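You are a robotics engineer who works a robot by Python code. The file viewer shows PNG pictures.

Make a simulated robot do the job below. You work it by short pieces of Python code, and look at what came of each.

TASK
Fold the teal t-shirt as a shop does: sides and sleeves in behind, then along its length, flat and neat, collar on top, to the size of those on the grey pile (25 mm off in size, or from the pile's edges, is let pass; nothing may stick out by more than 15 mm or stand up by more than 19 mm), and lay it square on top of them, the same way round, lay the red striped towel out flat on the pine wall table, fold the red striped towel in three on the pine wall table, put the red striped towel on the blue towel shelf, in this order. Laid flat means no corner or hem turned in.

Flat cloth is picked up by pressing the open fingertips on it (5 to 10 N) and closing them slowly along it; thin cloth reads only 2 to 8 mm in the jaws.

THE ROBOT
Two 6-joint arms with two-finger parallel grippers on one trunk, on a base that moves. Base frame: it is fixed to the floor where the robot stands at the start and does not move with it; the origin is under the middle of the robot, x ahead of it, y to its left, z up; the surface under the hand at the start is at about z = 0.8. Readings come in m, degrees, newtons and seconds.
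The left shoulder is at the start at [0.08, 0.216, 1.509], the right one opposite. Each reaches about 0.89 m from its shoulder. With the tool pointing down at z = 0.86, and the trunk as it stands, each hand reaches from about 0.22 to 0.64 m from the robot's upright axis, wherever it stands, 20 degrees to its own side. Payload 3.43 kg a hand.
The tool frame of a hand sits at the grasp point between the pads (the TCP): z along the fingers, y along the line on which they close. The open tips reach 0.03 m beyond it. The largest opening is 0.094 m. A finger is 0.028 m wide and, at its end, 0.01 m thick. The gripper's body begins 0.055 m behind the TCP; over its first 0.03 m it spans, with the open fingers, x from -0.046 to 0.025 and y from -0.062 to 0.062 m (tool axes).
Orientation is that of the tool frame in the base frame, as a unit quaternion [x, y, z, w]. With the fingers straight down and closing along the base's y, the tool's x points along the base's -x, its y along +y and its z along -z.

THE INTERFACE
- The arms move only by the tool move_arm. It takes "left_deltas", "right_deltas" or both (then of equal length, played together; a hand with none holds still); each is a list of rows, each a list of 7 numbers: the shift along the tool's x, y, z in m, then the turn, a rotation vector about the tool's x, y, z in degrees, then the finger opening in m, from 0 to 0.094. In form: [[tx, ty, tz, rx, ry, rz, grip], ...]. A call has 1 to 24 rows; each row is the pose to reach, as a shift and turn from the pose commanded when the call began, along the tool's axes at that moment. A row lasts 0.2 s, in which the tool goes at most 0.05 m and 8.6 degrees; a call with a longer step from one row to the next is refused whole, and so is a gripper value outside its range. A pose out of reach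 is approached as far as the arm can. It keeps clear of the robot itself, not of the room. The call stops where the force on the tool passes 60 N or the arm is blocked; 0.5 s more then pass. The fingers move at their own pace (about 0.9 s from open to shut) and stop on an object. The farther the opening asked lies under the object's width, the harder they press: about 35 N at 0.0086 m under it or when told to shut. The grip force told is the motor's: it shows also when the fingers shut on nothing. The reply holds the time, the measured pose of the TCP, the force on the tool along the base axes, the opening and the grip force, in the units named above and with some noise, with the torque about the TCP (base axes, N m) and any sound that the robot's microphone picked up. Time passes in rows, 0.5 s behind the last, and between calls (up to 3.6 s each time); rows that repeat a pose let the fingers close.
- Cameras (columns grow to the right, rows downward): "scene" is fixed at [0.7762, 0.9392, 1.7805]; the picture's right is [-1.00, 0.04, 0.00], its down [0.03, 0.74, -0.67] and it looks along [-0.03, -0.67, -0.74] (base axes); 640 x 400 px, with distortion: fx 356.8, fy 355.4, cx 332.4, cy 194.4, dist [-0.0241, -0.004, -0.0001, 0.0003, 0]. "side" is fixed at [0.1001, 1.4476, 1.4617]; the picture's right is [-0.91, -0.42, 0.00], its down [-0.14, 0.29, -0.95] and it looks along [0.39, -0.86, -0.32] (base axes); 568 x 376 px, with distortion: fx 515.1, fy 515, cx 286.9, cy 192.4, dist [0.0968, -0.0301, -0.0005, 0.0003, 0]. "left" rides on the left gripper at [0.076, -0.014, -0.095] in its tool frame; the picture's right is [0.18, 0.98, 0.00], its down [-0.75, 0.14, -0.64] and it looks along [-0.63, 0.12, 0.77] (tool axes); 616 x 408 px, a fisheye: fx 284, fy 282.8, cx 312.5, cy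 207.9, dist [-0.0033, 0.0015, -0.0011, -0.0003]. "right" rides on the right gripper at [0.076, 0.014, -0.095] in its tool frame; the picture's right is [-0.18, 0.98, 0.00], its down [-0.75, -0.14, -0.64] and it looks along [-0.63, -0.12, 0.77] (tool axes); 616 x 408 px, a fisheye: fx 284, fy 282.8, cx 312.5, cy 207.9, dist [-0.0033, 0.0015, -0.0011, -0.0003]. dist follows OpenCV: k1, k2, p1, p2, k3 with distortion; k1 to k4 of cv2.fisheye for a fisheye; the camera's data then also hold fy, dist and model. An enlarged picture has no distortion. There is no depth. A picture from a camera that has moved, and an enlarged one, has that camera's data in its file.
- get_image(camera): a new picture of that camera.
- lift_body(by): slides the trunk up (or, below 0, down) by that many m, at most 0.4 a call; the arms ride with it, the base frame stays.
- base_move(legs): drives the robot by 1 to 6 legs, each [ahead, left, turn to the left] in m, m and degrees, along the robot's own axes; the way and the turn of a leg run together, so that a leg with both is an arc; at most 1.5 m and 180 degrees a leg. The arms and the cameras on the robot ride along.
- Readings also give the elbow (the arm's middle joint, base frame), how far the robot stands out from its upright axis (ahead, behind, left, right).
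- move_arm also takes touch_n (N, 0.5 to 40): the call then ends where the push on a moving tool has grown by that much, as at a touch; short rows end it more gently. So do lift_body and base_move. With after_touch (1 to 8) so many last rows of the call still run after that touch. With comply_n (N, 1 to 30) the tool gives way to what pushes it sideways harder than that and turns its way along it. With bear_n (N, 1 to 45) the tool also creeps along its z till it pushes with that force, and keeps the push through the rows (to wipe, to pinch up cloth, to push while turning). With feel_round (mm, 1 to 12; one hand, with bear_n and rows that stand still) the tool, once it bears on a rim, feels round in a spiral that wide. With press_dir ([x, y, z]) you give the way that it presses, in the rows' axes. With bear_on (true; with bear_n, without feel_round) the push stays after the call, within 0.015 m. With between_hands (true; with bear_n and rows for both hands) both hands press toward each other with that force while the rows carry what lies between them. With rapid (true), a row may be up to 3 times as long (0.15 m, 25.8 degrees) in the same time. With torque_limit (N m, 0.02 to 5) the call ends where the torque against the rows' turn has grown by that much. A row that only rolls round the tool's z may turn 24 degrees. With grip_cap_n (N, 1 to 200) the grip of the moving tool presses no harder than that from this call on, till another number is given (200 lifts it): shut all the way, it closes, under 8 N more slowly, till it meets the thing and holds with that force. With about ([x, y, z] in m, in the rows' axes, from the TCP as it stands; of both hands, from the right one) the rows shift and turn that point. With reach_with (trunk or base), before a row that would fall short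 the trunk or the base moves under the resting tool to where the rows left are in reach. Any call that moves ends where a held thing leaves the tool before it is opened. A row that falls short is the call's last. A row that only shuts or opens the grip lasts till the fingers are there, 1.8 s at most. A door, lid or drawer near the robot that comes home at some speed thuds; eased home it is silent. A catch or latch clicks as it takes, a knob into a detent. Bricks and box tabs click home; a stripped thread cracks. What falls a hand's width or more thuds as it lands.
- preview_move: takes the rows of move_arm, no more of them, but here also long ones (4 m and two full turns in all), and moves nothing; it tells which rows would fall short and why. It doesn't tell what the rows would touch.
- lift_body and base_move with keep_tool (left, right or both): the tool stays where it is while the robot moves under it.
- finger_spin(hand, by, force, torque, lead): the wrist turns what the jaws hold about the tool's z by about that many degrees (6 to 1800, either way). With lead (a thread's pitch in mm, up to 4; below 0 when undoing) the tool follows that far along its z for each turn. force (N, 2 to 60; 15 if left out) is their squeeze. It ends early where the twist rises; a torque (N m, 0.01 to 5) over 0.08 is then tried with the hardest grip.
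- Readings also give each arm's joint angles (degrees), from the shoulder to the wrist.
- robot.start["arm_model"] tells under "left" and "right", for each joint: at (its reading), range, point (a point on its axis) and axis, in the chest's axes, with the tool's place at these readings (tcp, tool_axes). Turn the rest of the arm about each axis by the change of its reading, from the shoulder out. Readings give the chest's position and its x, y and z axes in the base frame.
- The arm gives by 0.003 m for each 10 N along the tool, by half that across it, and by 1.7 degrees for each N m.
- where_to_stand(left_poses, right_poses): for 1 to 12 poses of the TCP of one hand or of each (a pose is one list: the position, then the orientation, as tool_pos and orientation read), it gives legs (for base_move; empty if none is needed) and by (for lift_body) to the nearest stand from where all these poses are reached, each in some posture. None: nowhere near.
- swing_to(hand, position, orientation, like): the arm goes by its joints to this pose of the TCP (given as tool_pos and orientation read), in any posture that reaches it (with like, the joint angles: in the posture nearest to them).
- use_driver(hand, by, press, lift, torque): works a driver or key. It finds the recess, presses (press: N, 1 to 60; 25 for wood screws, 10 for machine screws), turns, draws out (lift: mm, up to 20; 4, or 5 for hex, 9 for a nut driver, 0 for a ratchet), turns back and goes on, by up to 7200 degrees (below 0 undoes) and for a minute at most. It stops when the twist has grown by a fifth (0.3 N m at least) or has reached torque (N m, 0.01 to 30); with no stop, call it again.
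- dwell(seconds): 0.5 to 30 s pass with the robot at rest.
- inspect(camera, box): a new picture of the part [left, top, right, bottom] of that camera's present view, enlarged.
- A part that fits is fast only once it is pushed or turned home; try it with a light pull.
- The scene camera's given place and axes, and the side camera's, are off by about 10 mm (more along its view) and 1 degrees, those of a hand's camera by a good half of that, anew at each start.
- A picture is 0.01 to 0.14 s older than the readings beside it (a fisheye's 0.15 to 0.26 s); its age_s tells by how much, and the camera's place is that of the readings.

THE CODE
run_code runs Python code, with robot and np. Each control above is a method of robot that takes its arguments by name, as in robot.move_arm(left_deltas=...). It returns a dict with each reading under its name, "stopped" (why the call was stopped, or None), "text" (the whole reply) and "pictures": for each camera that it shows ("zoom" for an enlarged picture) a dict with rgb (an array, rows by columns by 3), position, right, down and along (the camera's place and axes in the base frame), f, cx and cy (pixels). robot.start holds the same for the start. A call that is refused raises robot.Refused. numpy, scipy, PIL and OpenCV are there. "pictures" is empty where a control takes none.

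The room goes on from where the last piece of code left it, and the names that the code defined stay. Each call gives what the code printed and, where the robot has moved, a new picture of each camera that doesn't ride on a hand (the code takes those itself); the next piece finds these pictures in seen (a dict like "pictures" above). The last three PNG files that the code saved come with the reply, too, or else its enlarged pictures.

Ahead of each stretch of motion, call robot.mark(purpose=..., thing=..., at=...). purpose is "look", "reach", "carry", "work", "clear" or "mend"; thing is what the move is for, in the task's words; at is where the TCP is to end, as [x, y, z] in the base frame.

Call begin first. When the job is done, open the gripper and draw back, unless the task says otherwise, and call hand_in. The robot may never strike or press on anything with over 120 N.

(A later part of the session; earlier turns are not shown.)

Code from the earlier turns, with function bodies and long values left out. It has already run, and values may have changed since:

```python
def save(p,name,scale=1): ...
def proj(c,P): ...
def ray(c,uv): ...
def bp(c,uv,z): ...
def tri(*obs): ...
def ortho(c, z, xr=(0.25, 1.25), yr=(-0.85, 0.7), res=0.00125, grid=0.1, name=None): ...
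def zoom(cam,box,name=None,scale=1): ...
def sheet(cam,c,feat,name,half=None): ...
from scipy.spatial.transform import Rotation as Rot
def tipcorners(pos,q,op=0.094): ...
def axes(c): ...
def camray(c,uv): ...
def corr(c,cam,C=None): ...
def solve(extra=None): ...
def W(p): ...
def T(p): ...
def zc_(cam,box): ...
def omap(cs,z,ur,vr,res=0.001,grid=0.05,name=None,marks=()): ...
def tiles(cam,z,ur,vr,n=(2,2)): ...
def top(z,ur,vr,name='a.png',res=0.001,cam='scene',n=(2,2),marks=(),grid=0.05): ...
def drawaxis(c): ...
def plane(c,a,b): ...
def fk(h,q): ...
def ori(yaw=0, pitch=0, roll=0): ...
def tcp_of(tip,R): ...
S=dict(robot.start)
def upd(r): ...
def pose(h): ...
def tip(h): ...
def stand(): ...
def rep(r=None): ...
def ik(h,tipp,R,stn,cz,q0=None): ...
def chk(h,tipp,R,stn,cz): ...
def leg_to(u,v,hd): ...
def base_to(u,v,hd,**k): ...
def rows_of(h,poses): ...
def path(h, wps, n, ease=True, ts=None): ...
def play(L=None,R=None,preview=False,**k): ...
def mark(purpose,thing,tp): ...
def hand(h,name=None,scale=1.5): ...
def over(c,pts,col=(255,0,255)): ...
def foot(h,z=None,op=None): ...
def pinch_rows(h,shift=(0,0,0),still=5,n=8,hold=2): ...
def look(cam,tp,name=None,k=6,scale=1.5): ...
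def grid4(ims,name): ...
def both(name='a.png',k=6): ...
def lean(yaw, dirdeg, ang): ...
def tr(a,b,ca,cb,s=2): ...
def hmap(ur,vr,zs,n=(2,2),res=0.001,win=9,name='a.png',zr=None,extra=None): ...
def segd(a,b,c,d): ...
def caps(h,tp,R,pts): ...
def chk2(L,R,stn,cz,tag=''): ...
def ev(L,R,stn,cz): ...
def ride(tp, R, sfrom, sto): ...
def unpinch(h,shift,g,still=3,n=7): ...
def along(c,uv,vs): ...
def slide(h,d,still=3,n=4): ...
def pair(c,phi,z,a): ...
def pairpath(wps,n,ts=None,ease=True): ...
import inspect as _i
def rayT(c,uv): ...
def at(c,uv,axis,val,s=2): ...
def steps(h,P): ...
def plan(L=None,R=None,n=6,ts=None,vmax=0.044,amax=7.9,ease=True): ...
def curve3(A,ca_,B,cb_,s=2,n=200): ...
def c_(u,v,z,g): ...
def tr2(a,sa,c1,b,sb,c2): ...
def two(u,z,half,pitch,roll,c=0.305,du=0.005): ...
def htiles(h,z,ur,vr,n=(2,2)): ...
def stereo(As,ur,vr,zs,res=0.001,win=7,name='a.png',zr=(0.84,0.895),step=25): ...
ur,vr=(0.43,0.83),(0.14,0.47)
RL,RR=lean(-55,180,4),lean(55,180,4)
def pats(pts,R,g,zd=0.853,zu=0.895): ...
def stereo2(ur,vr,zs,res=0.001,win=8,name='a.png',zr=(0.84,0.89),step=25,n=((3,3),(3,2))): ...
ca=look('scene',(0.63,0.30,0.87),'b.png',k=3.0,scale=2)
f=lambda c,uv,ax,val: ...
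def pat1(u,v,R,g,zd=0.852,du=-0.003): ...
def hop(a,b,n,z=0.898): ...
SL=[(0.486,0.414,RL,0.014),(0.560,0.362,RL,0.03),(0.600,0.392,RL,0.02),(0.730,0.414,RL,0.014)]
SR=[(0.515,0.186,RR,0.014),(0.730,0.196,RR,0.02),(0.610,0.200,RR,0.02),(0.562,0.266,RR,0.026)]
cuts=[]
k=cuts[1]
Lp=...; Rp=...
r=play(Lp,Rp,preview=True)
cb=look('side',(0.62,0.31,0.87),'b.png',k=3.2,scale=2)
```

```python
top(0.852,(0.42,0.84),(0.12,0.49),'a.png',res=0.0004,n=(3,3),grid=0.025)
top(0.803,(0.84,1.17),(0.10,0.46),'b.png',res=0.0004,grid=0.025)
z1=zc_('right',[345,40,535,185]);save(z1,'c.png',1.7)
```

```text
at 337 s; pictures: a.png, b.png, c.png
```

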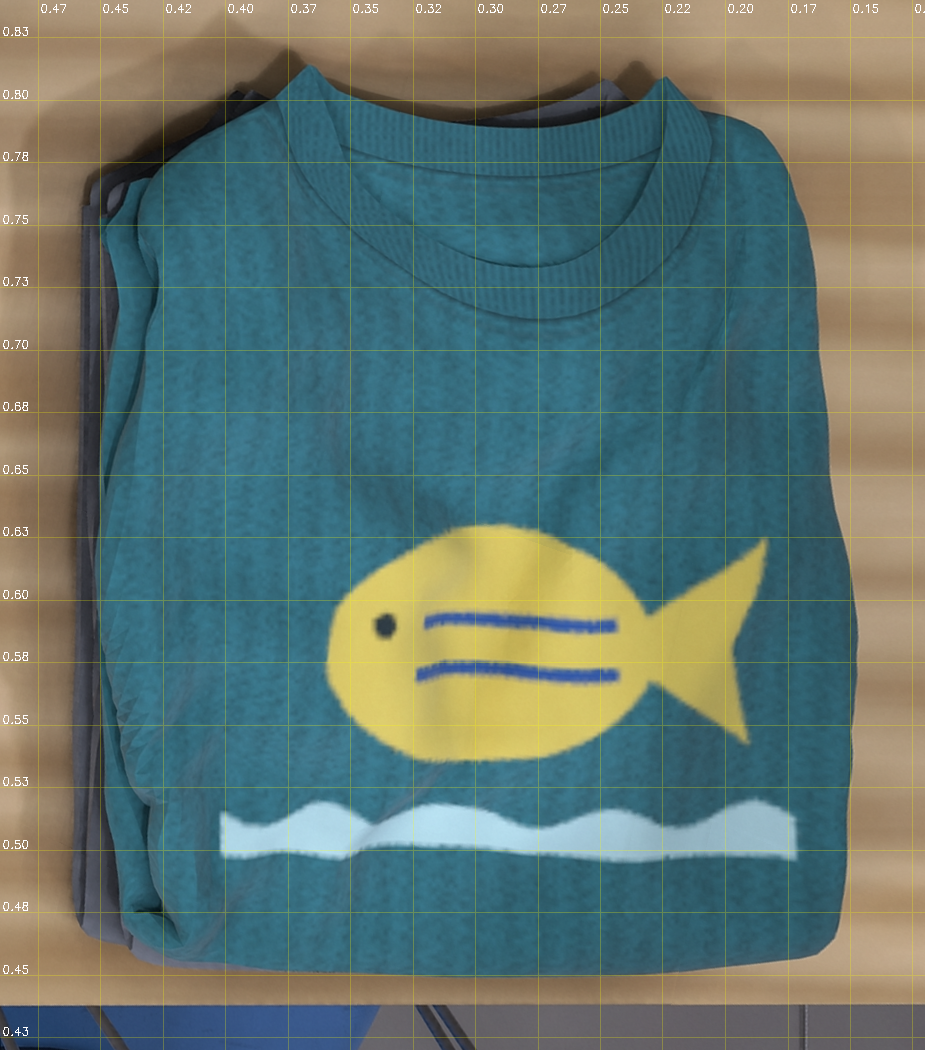

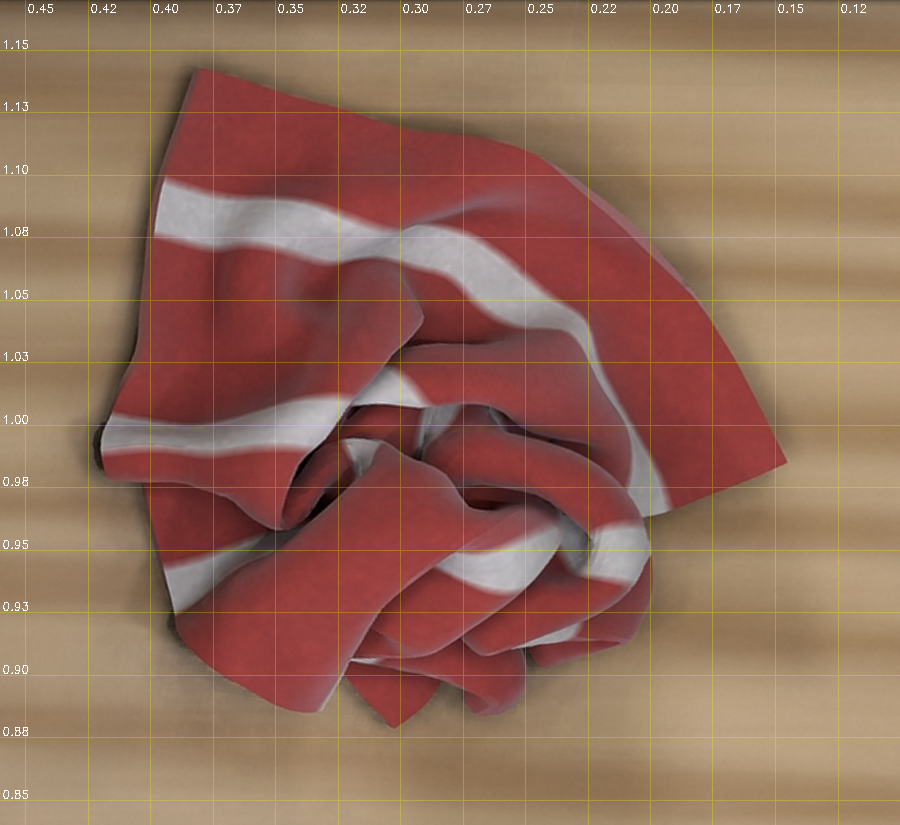

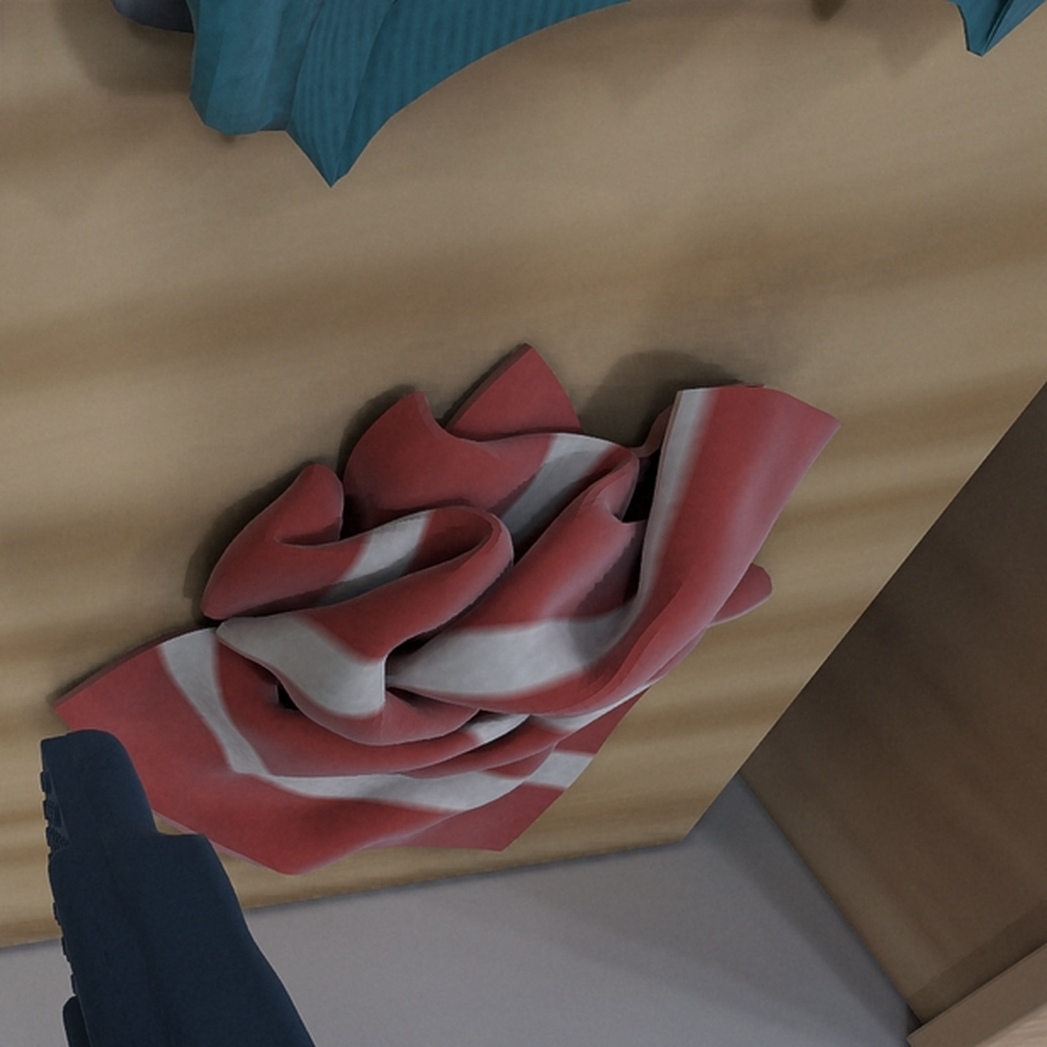

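```python
def addlean(R,dirdeg,ang):
    d=np.radians(dirdeg);return Rot.from_rotvec(W([-np.sin(d),np.cos(d),0])*np.radians(ang)).as_matrix()@R
RA=addlean(lean(30,210,9),300,4)
gA=np.array([1.000,0.160,0.802])
for st,cz in[((0.2,0.30,20),1.30),((0.2,0.30,20),1.26),((0.2,0.31,25),1.30),((0.2,0.32,25),1.27)]:
    print(st,cz);chk('right',gA,RA,st,cz);chk('right',gA+[-0.01,0,0.06],RA,st,cz)
chk('left',(0.64,0.42,1.20),ori(0,42),stand(),1.504)
chk('left',(0.66,0.42,1.19),ori(0,36),stand(),1.504)
print({k:v for k,v in S.items() if 'stands' in k or 'out' in k})
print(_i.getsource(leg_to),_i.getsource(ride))
```

```text
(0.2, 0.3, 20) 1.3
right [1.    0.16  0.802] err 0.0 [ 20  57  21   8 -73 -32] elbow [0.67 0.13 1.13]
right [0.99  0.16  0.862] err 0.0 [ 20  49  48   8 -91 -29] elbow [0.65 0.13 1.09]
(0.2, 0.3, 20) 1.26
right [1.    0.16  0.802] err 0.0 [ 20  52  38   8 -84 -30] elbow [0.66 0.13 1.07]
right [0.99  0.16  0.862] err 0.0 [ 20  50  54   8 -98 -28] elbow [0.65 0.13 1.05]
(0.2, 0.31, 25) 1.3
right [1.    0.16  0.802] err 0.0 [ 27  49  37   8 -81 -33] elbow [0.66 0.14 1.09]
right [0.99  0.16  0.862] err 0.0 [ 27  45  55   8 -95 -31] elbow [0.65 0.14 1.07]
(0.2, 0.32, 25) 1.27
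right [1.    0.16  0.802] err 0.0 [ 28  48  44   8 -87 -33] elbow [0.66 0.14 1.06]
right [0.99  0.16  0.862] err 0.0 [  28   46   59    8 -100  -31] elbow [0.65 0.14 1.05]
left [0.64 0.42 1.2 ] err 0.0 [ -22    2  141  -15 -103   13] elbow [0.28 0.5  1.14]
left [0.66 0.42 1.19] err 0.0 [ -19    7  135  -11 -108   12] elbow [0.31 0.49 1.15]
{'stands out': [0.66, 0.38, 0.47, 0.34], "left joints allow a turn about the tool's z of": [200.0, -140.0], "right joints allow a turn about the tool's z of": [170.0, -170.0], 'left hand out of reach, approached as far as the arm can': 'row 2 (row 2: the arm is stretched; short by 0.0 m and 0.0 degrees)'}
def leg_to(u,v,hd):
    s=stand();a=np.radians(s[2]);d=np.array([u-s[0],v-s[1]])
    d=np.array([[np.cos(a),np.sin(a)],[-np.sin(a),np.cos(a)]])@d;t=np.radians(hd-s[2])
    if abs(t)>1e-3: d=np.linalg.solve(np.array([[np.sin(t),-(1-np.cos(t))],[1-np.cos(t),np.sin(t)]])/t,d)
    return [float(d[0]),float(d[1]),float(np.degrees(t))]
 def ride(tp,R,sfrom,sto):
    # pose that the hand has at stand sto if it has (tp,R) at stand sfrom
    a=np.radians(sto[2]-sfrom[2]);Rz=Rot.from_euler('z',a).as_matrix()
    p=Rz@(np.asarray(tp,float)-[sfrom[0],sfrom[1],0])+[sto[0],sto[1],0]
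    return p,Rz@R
at 337 s; pictures: none, as the robot has not moved
```

```python
mark('reach','red striped towel',gA)
Lp,Rp=plan([((0.64,0.42,1.19),ori(0,40),0.036)],[((0.86,0.13,1.10),lean(25,200,20),0.036)],n=7)
r=play(Lp,Rp,preview=True)
if 'every row' in r['text']:
    play(Lp,Rp)
    cl=hand('left')
    r=base_to(0.195,0.30,22,keep_tool='right')
    r=upd(robot.lift_body(by=-0.21));rep(r)
    _,Rp=plan(None,[((0.985,0.155,0.86),RA,0.036)],n=6)
    r=play(None,Rp,preview=True)
    if 'every row' in r['text']: play(None,Rp)
    cr=hand('right','a.png');save(cl,'b.png',1.5)
```

```text
every row is in reach
left tip [0.641  0.4211 1.1899] z [ 0.64 -0.   -0.77] open 0.037 gf 0.1 F [0.1, 0.7, 0.5] q [-20.3, 1.9, 0.0, 140.0, -13.1, -103.5, 12.8]
right tip [0.861  0.1295 1.1001] z [ 0.32  0.12 -0.94] open 0.038 gf 0.1 F [0.3, 0.1, 0.2] q [-1.7, 36.6, 0.0, 75.8, 6.1, -93.7, -21.7]
stand [0.154 0.302 0.1  ] chest z 1.5042 t 338.7
left tip [0.6006 0.5929 1.1904] z [ 0.6   0.24 -0.77] open 0.037 gf 0.1 F [0.7, 0.8, 1.1] q [-20.4, 1.9, 0.0, 140.1, -13.2, -103.6, 12.9]
right tip [0.8611 0.1318 1.0998] z [ 0.32  0.12 -0.94] open 0.038 gf 0.0 F [-0.1, 1.4, -0.5] q [25.4, 19.2, 0.0, 104.8, 8.3, -105.6, -25.2]
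stand [ 0.192  0.298 22.1  ] chest z 1.5042 t 342.5
left tip [0.6004 0.5928 0.9808] z [ 0.6   0.24 -0.77] open 0.037 gf 0.0 F [0.2, 3.0, 2.0] q [-20.4, 1.9, 0.0, 140.1, -13.2, -103.5, 12.9]
right tip [0.8612 0.1316 0.8904] z [ 0.32  0.12 -0.94] open 0.038 gf 0.0 F [1.4, 0.4, 0.6] q [25.5, 19.2, 0.0, 104.8, 8.3, -105.6, -25.2]
stand [ 0.192  0.298 22.1  ] chest z 1.2946 t 345.6
every row is in reach
left tip [0.6009 0.5928 0.98  ] z [ 0.6   0.24 -0.77] open 0.037 gf 0.0 F [0.2, 3.0, 2.2] q [-20.4, 1.8, 0.0, 140.1, -13.2, -103.4, 12.9]
right tip [0.9847 0.1554 0.8587] z [ 0.1   0.14 -0.99] open 0.038 gf 0.1 F [0.3, -0.1, -0.3] q [22.7, 47.6, 0.0, 51.4, 8.1, -93.4, -29.6]
stand [ 0.192  0.298 22.1  ] chest z 1.2945 t 347.3
at 347 s; pictures: scene, side, a.png, b.png
```

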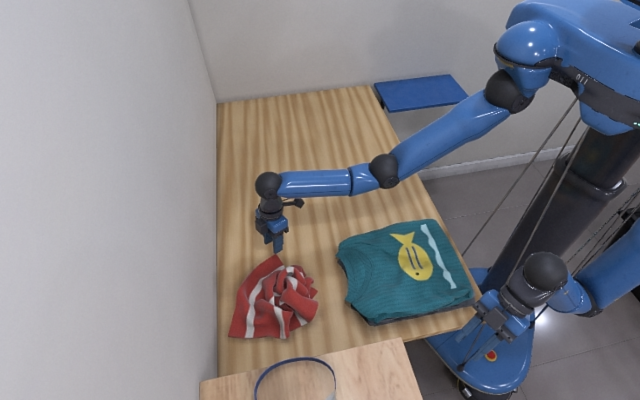

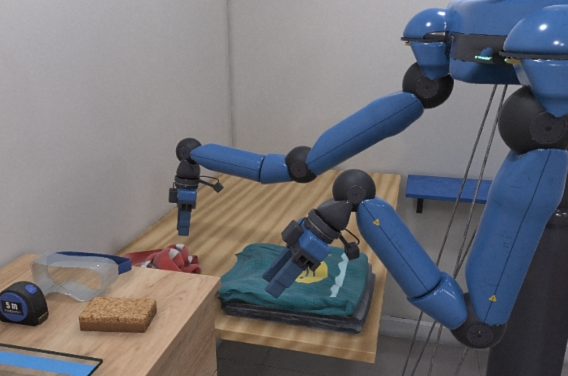

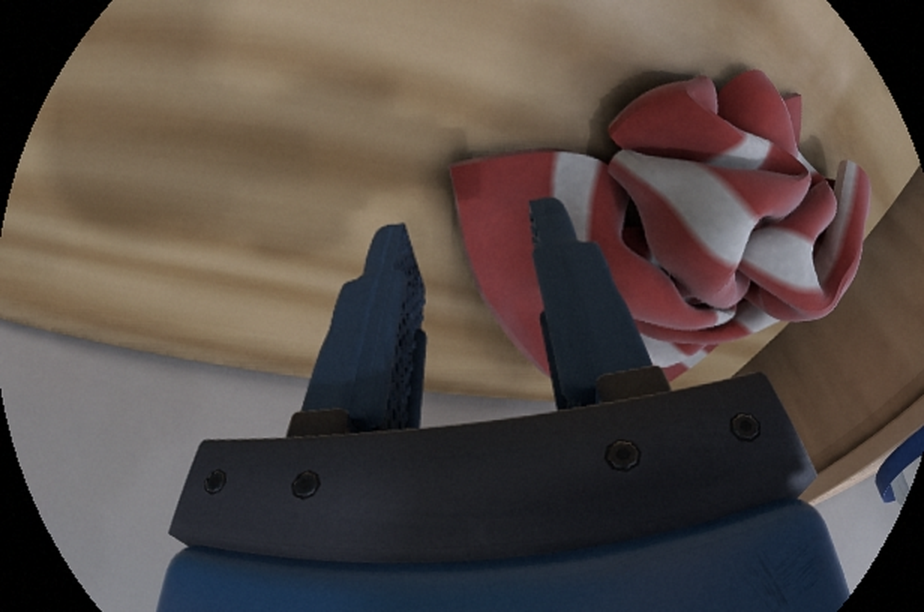

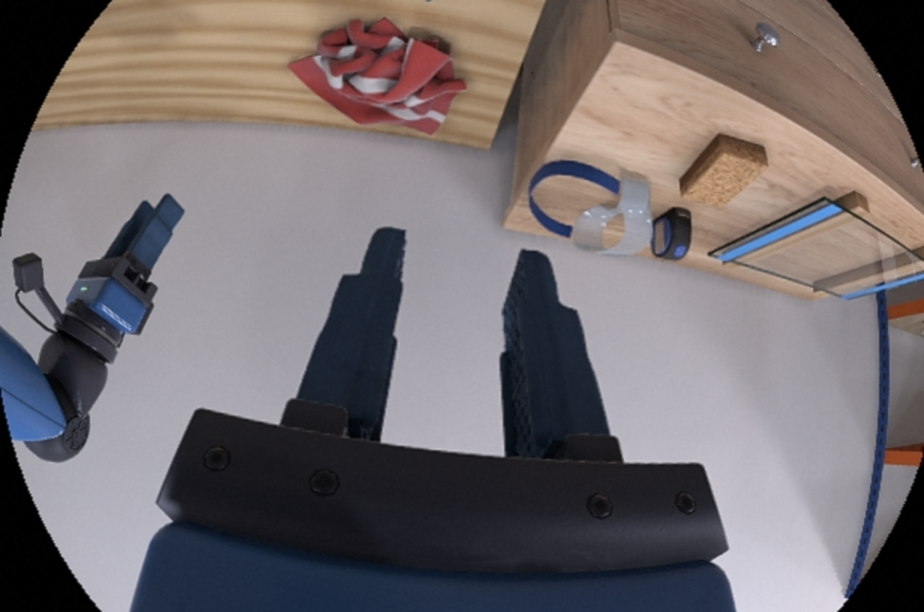

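```python
cA=T(bp(cr,np.array((450,167))/1.5,0.804));e1=T(bp(cr,np.array((470,260))/1.5,0.804));print(cA,e1)
d=(e1-cA)[:2];d/=np.linalg.norm(d);nrm=np.array([-d[1],d[0]]);print(np.degrees(np.arctan2(d[1],d[0])))
g=np.r_[cA[:2]+0.021*d+0.006*nrm,0.808];print(g)
_,Rp=plan(None,[(g+[0,0,0.02],RA,0.036),(g,RA,0.036)],n=5)
play(None,Rp)
r=play(None,pinch_rows('right',np.r_[0.012*nrm,0],still=4),bear_n=7)
grid4([hand('right')['rgb'],look('scene',(0.99,0.18,0.82),k=6)['rgb'],zc_('right',[230,40,410,210])['rgb'][100:508],look('side',(0.98,0.18,0.83),k=6)['rgb']],'a.png')
```

```text
[0.98576913 0.15383981 0.804     ] [1.03452447 0.18027159 0.804     ]
28.463490287670023
[1.00137107 0.16912311 0.808     ]
left tip [0.6007 0.5929 0.98  ] z [ 0.6   0.24 -0.77] open 0.037 gf 0.1 F [0.3, 3.0, 2.1] q [-20.4, 1.8, 0.0, 140.0, -13.2, -103.4, 12.9]
right tip [1.0013 0.169  0.8085] z [ 0.1   0.14 -0.99] open 0.038 gf 0.1 F [0.7, -0.2, 0.9] q [21.4, 55.0, 0.0, 27.8, 8.1, -77.0, -30.5]
stand [ 0.192  0.298 22.1  ] chest z 1.2945 t 348.7
left tip [0.5998 0.5927 0.9804] z [ 0.6   0.24 -0.77] open 0.037 gf 0.2 F [0.4, 2.8, 2.1] q [-20.4, 1.8, 0.0, 140.0, -13.2, -103.4, 12.9]
right tip [0.9976 0.1787 0.805 ] z [ 0.11  0.13 -0.99] open 0.0038 gf 9.1 F [2.2, -2.8, 7.7] q [20.4, 53.0, 0.0, 30.9, 7.6, -77.6, -29.0]
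stand [ 0.192  0.298 22.1  ] chest z 1.2946 t 351.6
at 352 s; pictures: scene, side, a.png
```

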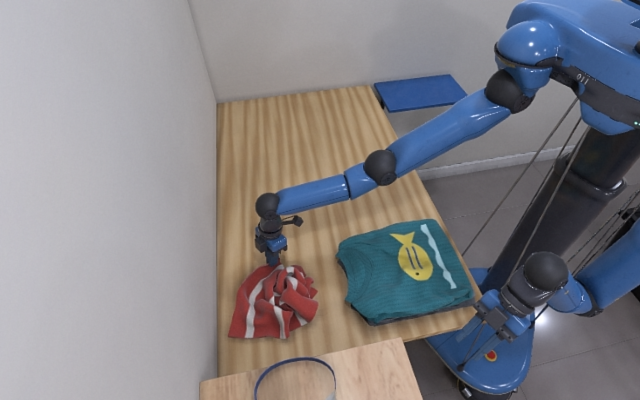

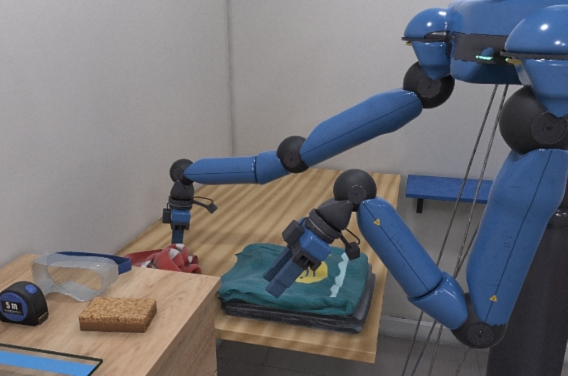

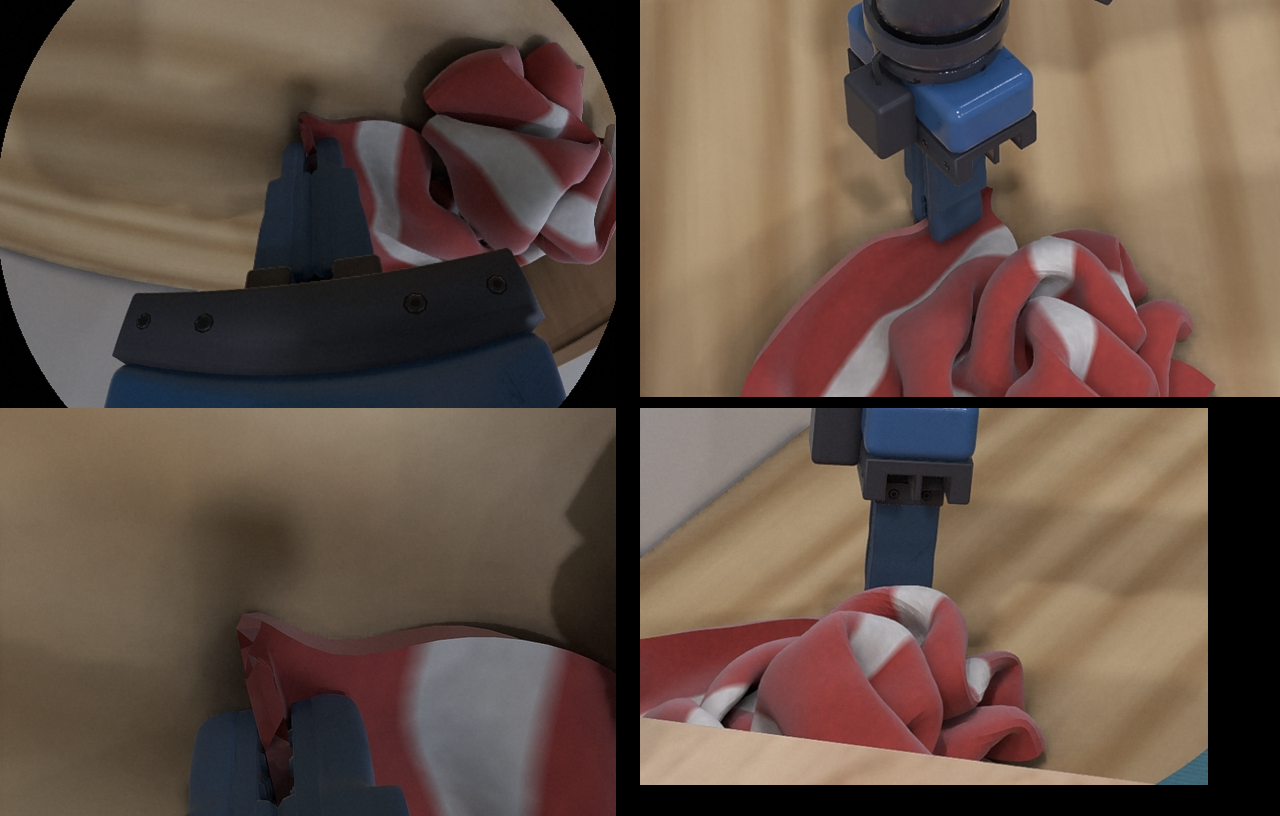

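```python
mark('carry','red striped towel',(0.60,-0.40,0.84))
_,Rp=plan(None,[((0.997,0.172,0.822),RA,0),((0.995,0.155,0.835),addlean(RA,280,6),0)],n=3)
play(None,Rp)
r=base_to(0.19,-0.07,22)
cl=hand('left','b.png');cr=hand('right','c.png')
top(0.805,(0.42,1.17),(-0.45,0.50),'a.png',res=0.001)
```

```text
left tip [0.6008 0.5927 0.9801] z [ 0.6   0.24 -0.77] open 0.037 gf 0.1 F [0.4, 3.6, 1.4] q [-20.4, 1.8, 0.0, 140.1, -13.2, -103.5, 12.9]
right tip [0.9939 0.1562 0.8314] z [ 0.08  0.24 -0.97] open 0.0034 gf 7.7 F [0.2, 1.5, 0.8] q [24.8, 52.6, 0.0, 35.9, 14.1, -84.9, -32.6]
stand [ 0.192  0.298 22.1  ] chest z 1.2945 t 352.7
left tip [0.6    0.223  0.9805] z [ 0.6   0.24 -0.77] open 0.037 gf 0.1 F [0.7, 2.4, 1.7] q [-20.4, 1.9, 0.0, 140.1, -13.2, -103.5, 12.9]
right tip [ 0.9933 -0.2137  0.8314] z [ 0.08  0.24 -0.97] open 0.0034 gf 7.0 F [-0.2, -0.1, 1.4] q [24.7, 52.6, 0.0, 35.9, 14.1, -84.9, -32.5]
stand [ 0.194 -0.069 22.3  ] chest z 1.2945 t 356.0
at 356 s; pictures: scene, side, b.png, c.png, a.png
```

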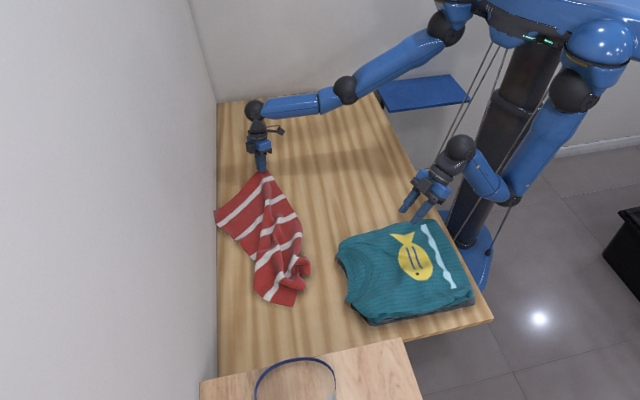

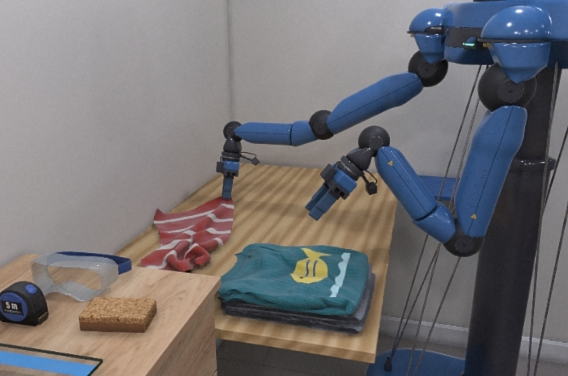

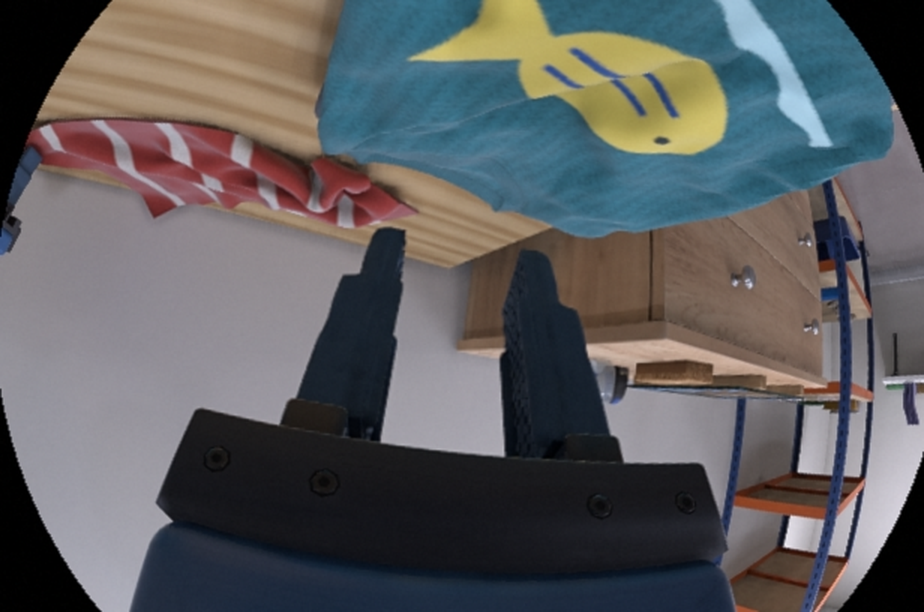

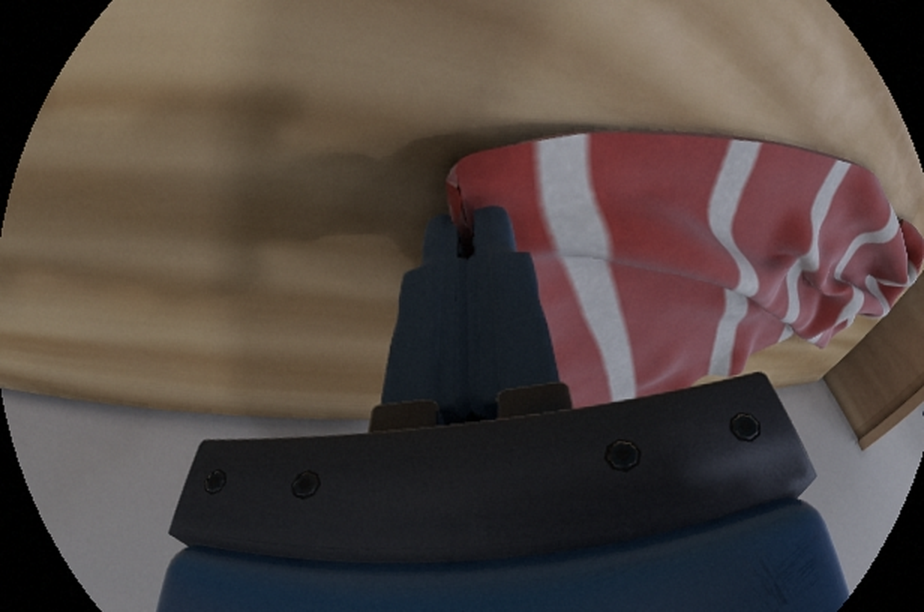

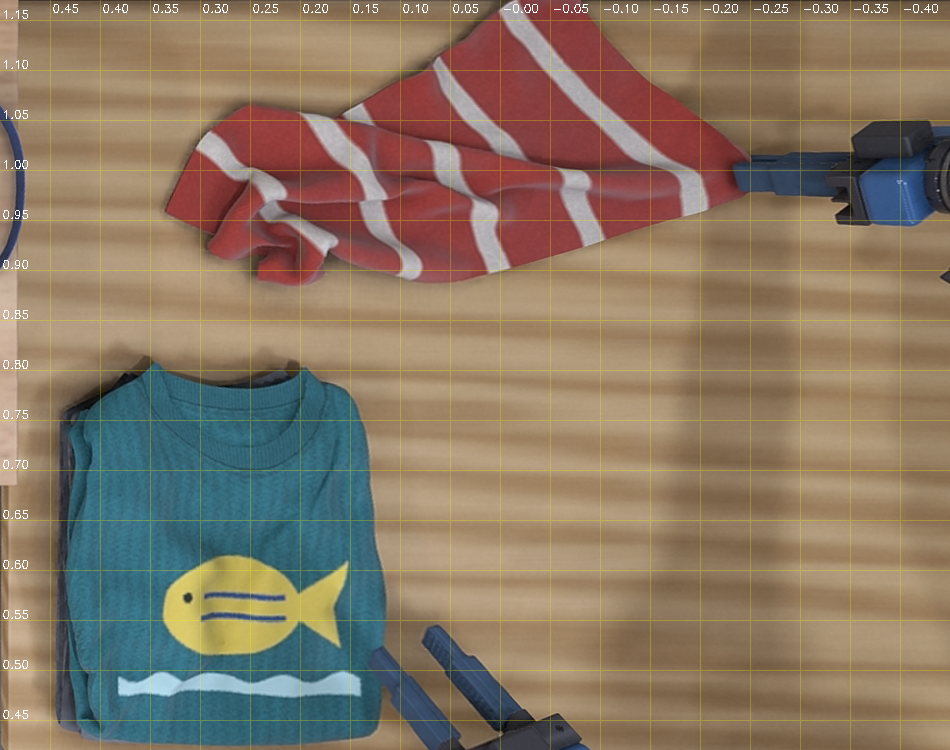

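```python
print(T(np.array(cl['position'])))
z1=zc_('left',[185,0,305,120]);save(z1,'a.png',1.5)
im=z1['rgb'].astype(int);m=(im[...,0]<0.8*im[...,2])
for y in range(5,im.shape[0],40):
    xs=np.where(m[y])[0]
    if len(xs): print(y,xs[0],[[float(q) for q in at(z1,(xs[0],y),2,z,1)] for z in(0.85,0.862)])
```

```text
[0.47310167 0.15865378 1.02353905]
5 261 [[0.6209, 0.1533, 0.85], [0.6107, 0.1537, 0.862]]
45 259 [[0.6278, 0.1542, 0.85], [0.6171, 0.1545, 0.862]]
85 255 [[0.6355, 0.1548, 0.85], [0.6243, 0.1551, 0.862]]
125 253 [[0.6436, 0.1559, 0.85], [0.6318, 0.1561, 0.862]]
165 252 [[0.6524, 0.1572, 0.85], [0.64, 0.1573, 0.862]]
205 247 [[0.6625, 0.1579, 0.85], [0.6494, 0.1579, 0.862]]
245 241 [[0.6738, 0.1584, 0.85], [0.6599, 0.1585, 0.862]]
285 243 [[0.6851, 0.1607, 0.85], [0.6705, 0.1606, 0.862]]
325 240 [[0.6985, 0.1621, 0.85], [0.683, 0.1619, 0.862]]
365 236 [[0.7137, 0.1635, 0.85], [0.6971, 0.1632, 0.862]]
405 235 [[0.7303, 0.1658, 0.85], [0.7125, 0.1653, 0.862]]
445 237 [[0.7485, 0.1692, 0.85], [0.7294, 0.1685, 0.862]]
485 240 [[0.769, 0.1733, 0.85], [0.7486, 0.1723, 0.862]]
525 253 [[0.7902, 0.181, 0.85], [0.7683, 0.1795, 0.862]]
565 345 [[0.7934, 0.2141, 0.85], [0.7713, 0.2102, 0.862]]
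605 519 [[0.7743, 0.276, 0.85], [0.7534, 0.2679, 0.862]]
at 356 s; pictures: a.png
```

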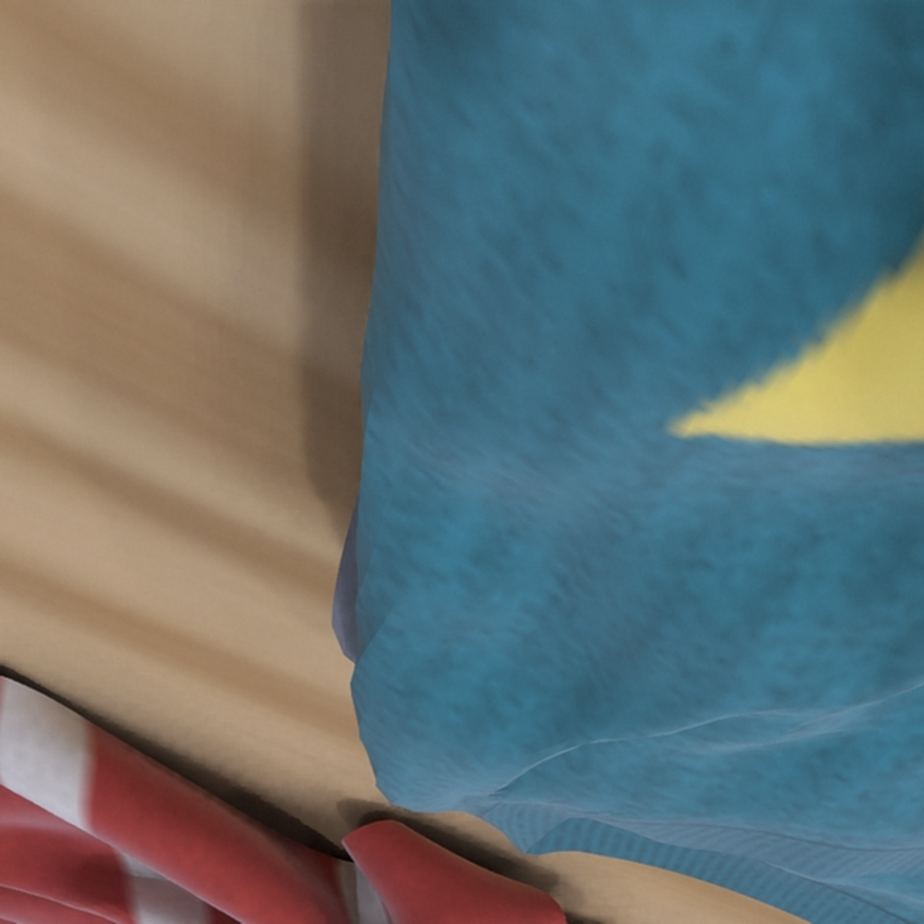

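```python
mark('work','teal t-shirt',(0.578,0.152,0.848))
RN1=addlean(lean(-90,90,20),180,10);RN2=addlean(lean(-90,270,20),180,12)
Rh=(tip('right'),pose('right')[1]);st=stand();cz=S['chest position'][2]
W1=[((0.58,0.135,0.93),addlean(lean(-70,90,12),180,22),0.046),((0.578,0.126,0.848),RN1,0.046)]
for w in W1+[((0.578,0.152,0.848),RN1),((0.578,0.135,0.90),RN1),((0.59,0.30,0.93),lean(-90,180,20)),((0.605,0.475,0.90),RN2),((0.605,0.475,0.848),RN2),((0.605,0.45,0.848),RN2)]: chk2(w,Rh,st,cz,str(w[0]))
Lp,_=plan(W1,None,n=8)
print(len(Lp));r=play(Lp,None,preview=True)
```

```text
(0.58, 0.135, 0.93) err 0.3 0.0 gap 0.301 (0, 0) [ -18    4  133   15 -115  -68] [ 25  52  36  14 -85 -33] elb z 0.94 1.10
(0.578, 0.126, 0.848) err 0.0 0.0 gap 0.301 (0, 0) [ -15    4  116   23 -112  -89] [ 25  52  36  14 -85 -33] elb z 0.94 1.10
(0.578, 0.152, 0.848) err 0.0 0.0 gap 0.301 (0, 0) [ -11    5  115   24 -113  -93] [ 25  52  36  14 -85 -33] elb z 0.94 1.10
(0.578, 0.135, 0.9) err 17.3 0.0 gap 0.301 (0, 0) [ -13    6  122   25 -115  -87] [ 25  52  36  14 -85 -33] elb z 0.94 1.10
(0.59, 0.3, 0.93) err 7.4 0.0 gap 0.301 (0, 0) [   1   10  126    9 -115 -108] [ 25  52  36  14 -85 -33] elb z 0.94 1.10
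(0.605, 0.475, 0.9) err 0.0 0.0 gap 0.301 (0, 0) [  10   20  105  -11 -104 -125] [ 25  52  36  14 -85 -33] elb z 0.97 1.10
(0.605, 0.475, 0.848) err 0.0 0.0 gap 0.301 (0, 0) [  10   17   99  -11  -95 -123] [ 25  52  36  14 -85 -33] elb z 0.96 1.10
(0.605, 0.45, 0.848) err 0.0 0.0 gap 0.301 (0, 0) [   7   15  102  -12  -97 -121] [ 25  52  36  14 -85 -33] elb z 0.95 1.10
18
every row is in reach
at 356 s; pictures: scene, side
```

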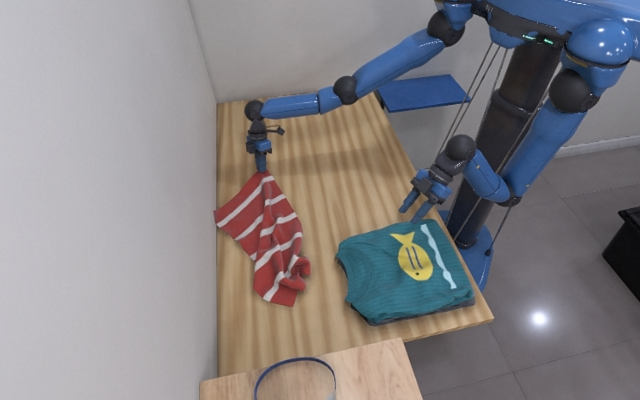

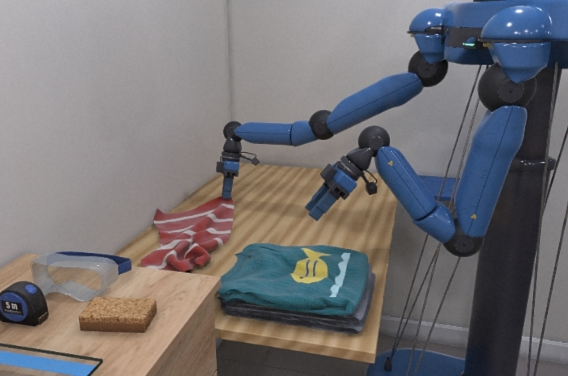

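```python
mark('work','teal t-shirt',(0.606,0.45,0.848))
Lp,_=plan([((0.605,0.40,0.95),addlean(lean(-50,270,10),180,27),0.046),((0.606,0.478,0.895),RN2,0.046),((0.606,0.477,0.848),RN2,0.046)],None,n=10,ts=[0.45,0.82,1])
Lp+=[(np.array([0.606,v,0.848]),RN2,0.046) for v in(0.468,0.459,0.450,0.450)]
L2=[(np.array([0.606,0.462,0.853]),RN2,0.046),(np.array([0.606,0.470,0.875]),RN2,0.046)]
print(len(Lp));r=play(Lp,None,preview=True)
if 'every row' in r['text']:
    play(Lp[:24],None)
    play(Lp[24:]+L2,None)
    mark('work','teal t-shirt',(0.578,0.152,0.848))
    Lp,_=plan([((0.60,0.44,0.915),addlean(lean(-90,270,16),180,18),0.046),((0.59,0.28,0.925),lean(-90,180,26),0.046),((0.58,0.135,0.90),addlean(lean(-90,90,16),180,20),0.046),((0.578,0.125,0.848),RN1,0.046)],None,n=12)
    Lp+=[(np.array([0.578,v,0.848]),RN1,0.046) for v in(0.134,0.143,0.152,0.152)]+[(np.array([0.578,0.14,0.851]),RN1,0.046),(np.array([0.582,0.115,0.862]),RN1,0.046)]
    print(len(Lp));r=play(Lp,None,preview=True)
    if 'every row' in r['text']: play(Lp,None)
cb=look('side',(0.62,0.31,0.87),'b.png',k=3.2,scale=2)
```

```text
29
Traceback (most recent call last):
  File "code148", line 5, in <module>
    print(len(Lp));r=play(Lp,None,preview=True)
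                     ~~~~^^^^^^^^^^^^^^^^^^^^^^
  File "code14", line 32, in play
    r=robot.preview_move(**a);print(r['text']);return r
Refused: the rows must be a list of 1 to 24 entries
at 356 s; pictures: none, as the robot has not moved
```

```python
def okp(L=None,R=None):
    n=len(L or R);idx=sorted(set(np.linspace(0,n-1,min(n,24)).round().astype(int)))
    r=play(L and [L[i] for i in idx],R and [R[i] for i in idx],preview=True);return 'every row' in r['text']
def go(L=None,R=None,cut=None,**k):
    if not okp(L,R): return None
    n=len(L or R);cs=cut or ([n] if n<=24 else [int(round(n*(i+1)/np.ceil(n/24))) for i in range(int(np.ceil(n/24)))]);a=0
    for b in cs:
        r=play(L and L[a:b],R and R[a:b],**k);a=b
        if r.get('stopped'): return None
    return r
Lp,_=plan([((0.605,0.40,0.95),addlean(lean(-55,270,10),180,25),0.046),((0.606,0.478,0.895),addlean(lean(-84,270,18),180,14),0.046),((0.606,0.477,0.848),RN2,0.046)],None,n=10,ts=[0.55,0.88,1])
n0=len(Lp);print(n0)
Lp+=[(np.array([0.606,v,0.848]),RN2,0.046) for v in(0.468,0.459,0.450,0.450)]+[(np.array([0.606,0.462,0.853]),RN2,0.046),(np.array([0.606,0.470,0.875]),RN2,0.046)]
if go(Lp,None,cut=[n0,len(Lp)] if len(Lp)>24 and n0<=24 else None):
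    mark('work','teal t-shirt',(0.578,0.152,0.848))
    Lp,_=plan([((0.60,0.44,0.915),addlean(lean(-90,270,16),180,18),0.046),((0.59,0.28,0.925),lean(-90,180,26),0.046),((0.58,0.135,0.90),addlean(lean(-90,90,16),180,20),0.046),((0.578,0.125,0.848),RN1,0.046)],None,n=12)
    Lp+=[(np.array([0.578,v,0.848]),RN1,0.046) for v in(0.134,0.143,0.152,0.152)]+[(np.array([0.578,0.14,0.851]),RN1,0.046),(np.array([0.582,0.115,0.862]),RN1,0.046)]
    go(Lp,None)
cb=look('side',(0.62,0.31,0.87),'b.png',k=3.2,scale=2);cl=hand('left','c.png')
```

```text
22
every row is in reach
left tip [0.6054 0.4774 0.8479] z [ 0.19  0.34 -0.92] open 0.0468 gf 0.0 F [-1.0, 0.8, 1.3] q [10.4, 16.9, 0.0, 99.1, -10.6, -95.1, -123.3]
right tip [ 0.9931 -0.213   0.8315] z [ 0.08  0.24 -0.97] open 0.0034 gf 7.6 F [-0.2, 0.1, 1.3] q [24.7, 52.6, 0.0, 35.9, 14.1, -84.9, -32.5]
stand [ 0.194 -0.069 22.3  ] chest z 1.2945 t 360.9
left tip [0.6058 0.4701 0.8748] z [ 0.2   0.34 -0.92] open 0.046 gf 0.0 F [0.5, 1.3, -0.7] q [9.5, 17.9, 0.0, 102.8, -11.1, -99.8, -123.4]
right tip [ 0.9931 -0.213   0.8315] z [ 0.08  0.24 -0.97] open 0.0034 gf 7.7 F [-0.2, 0.1, 1.3] q [24.7, 52.6, 0.0, 35.9, 14.1, -84.9, -32.5]
stand [ 0.194 -0.069 22.3  ] chest z 1.2945 t 362.8
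every row is in reach
left tip [0.5821 0.1154 0.8623] z [ 0.16 -0.34 -0.93] open 0.046 gf 0.1 F [-0.6, 0.7, 0.7] q [-16.3, 5.7, 0.0, 117.4, 22.9, -113.4, -86.6]
right tip [ 0.9932 -0.213   0.8314] z [ 0.08  0.24 -0.97] open 0.0034 gf 8.0 F [-0.1, 0.1, 1.2] q [24.7, 52.7, 0.0, 35.9, 14.1, -84.9, -32.5]
stand [ 0.194 -0.069 22.3  ] chest z 1.2945 t 367.4
at 367 s; pictures: scene, side, b.png, c.png
```

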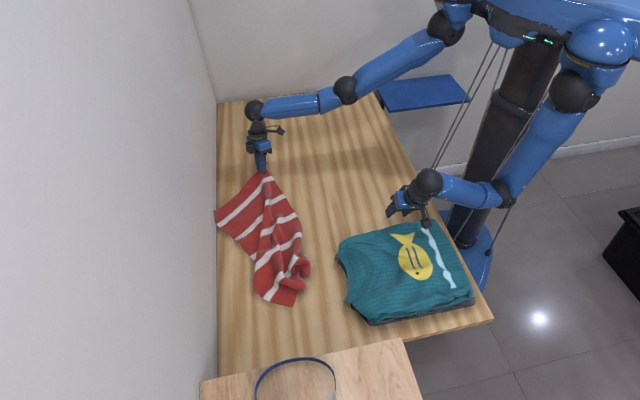

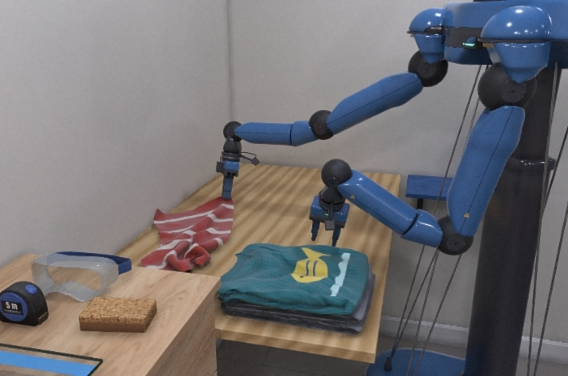

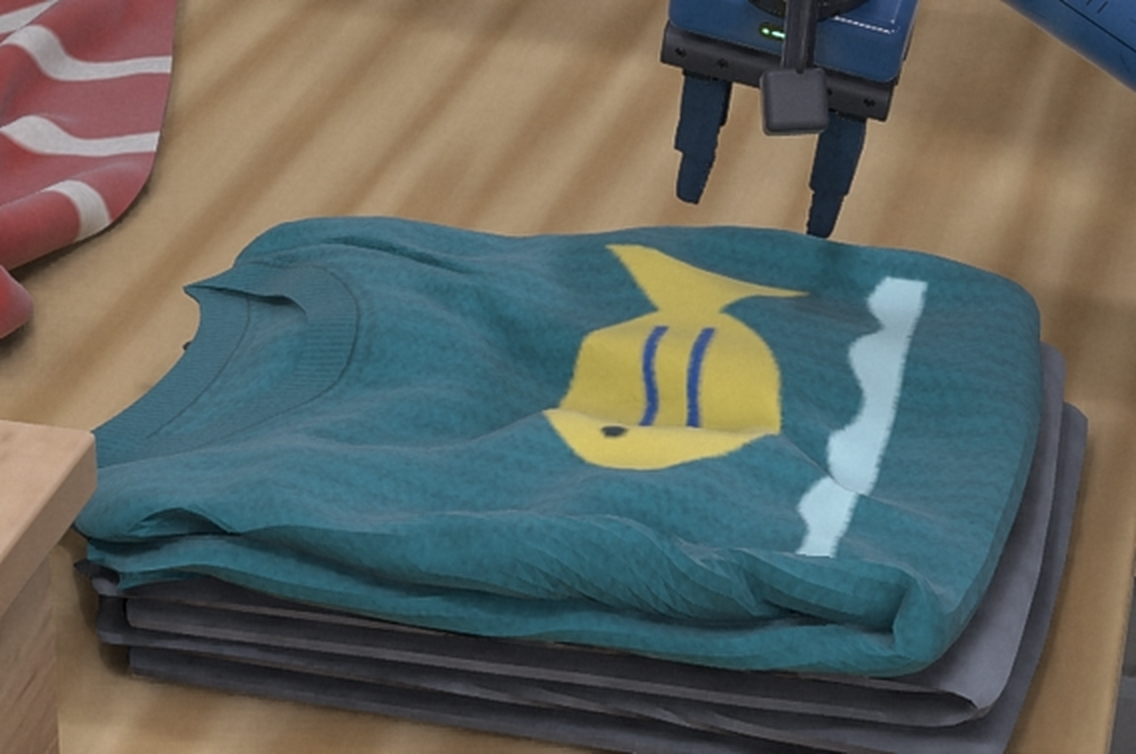

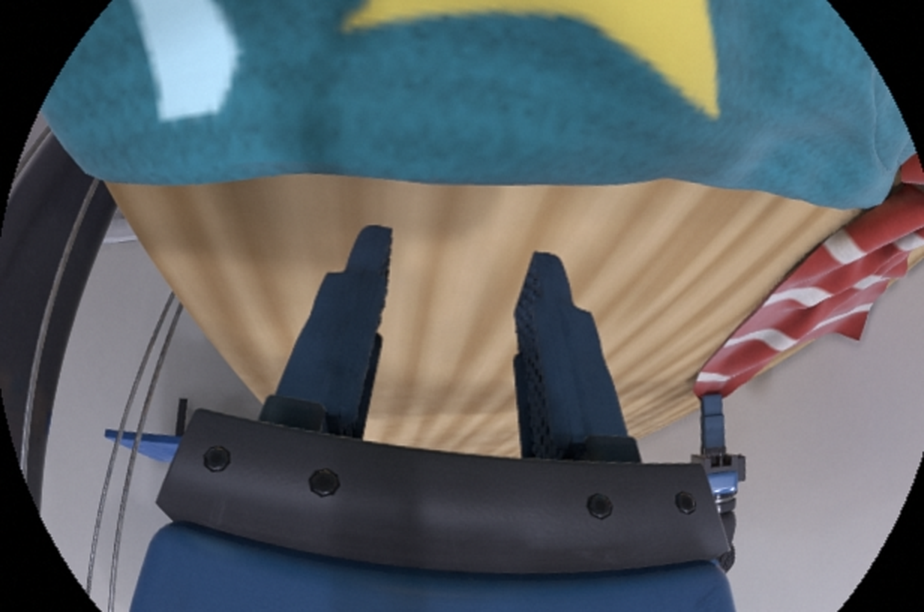

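```python
raw2=top(0.852,(0.42,0.84),(0.12,0.49),'a.png',res=0.0004,n=(3,3),grid=0.025)
H,Q,ref=stereo2(ur,vr,np.arange(0.826,0.90,0.0015),name='b.png')
ca=look('scene',(0.60,0.42,0.86),'c.png',k=4.5,scale=2)
```

```text
at 367 s; pictures: a.png, b.png, c.png
```

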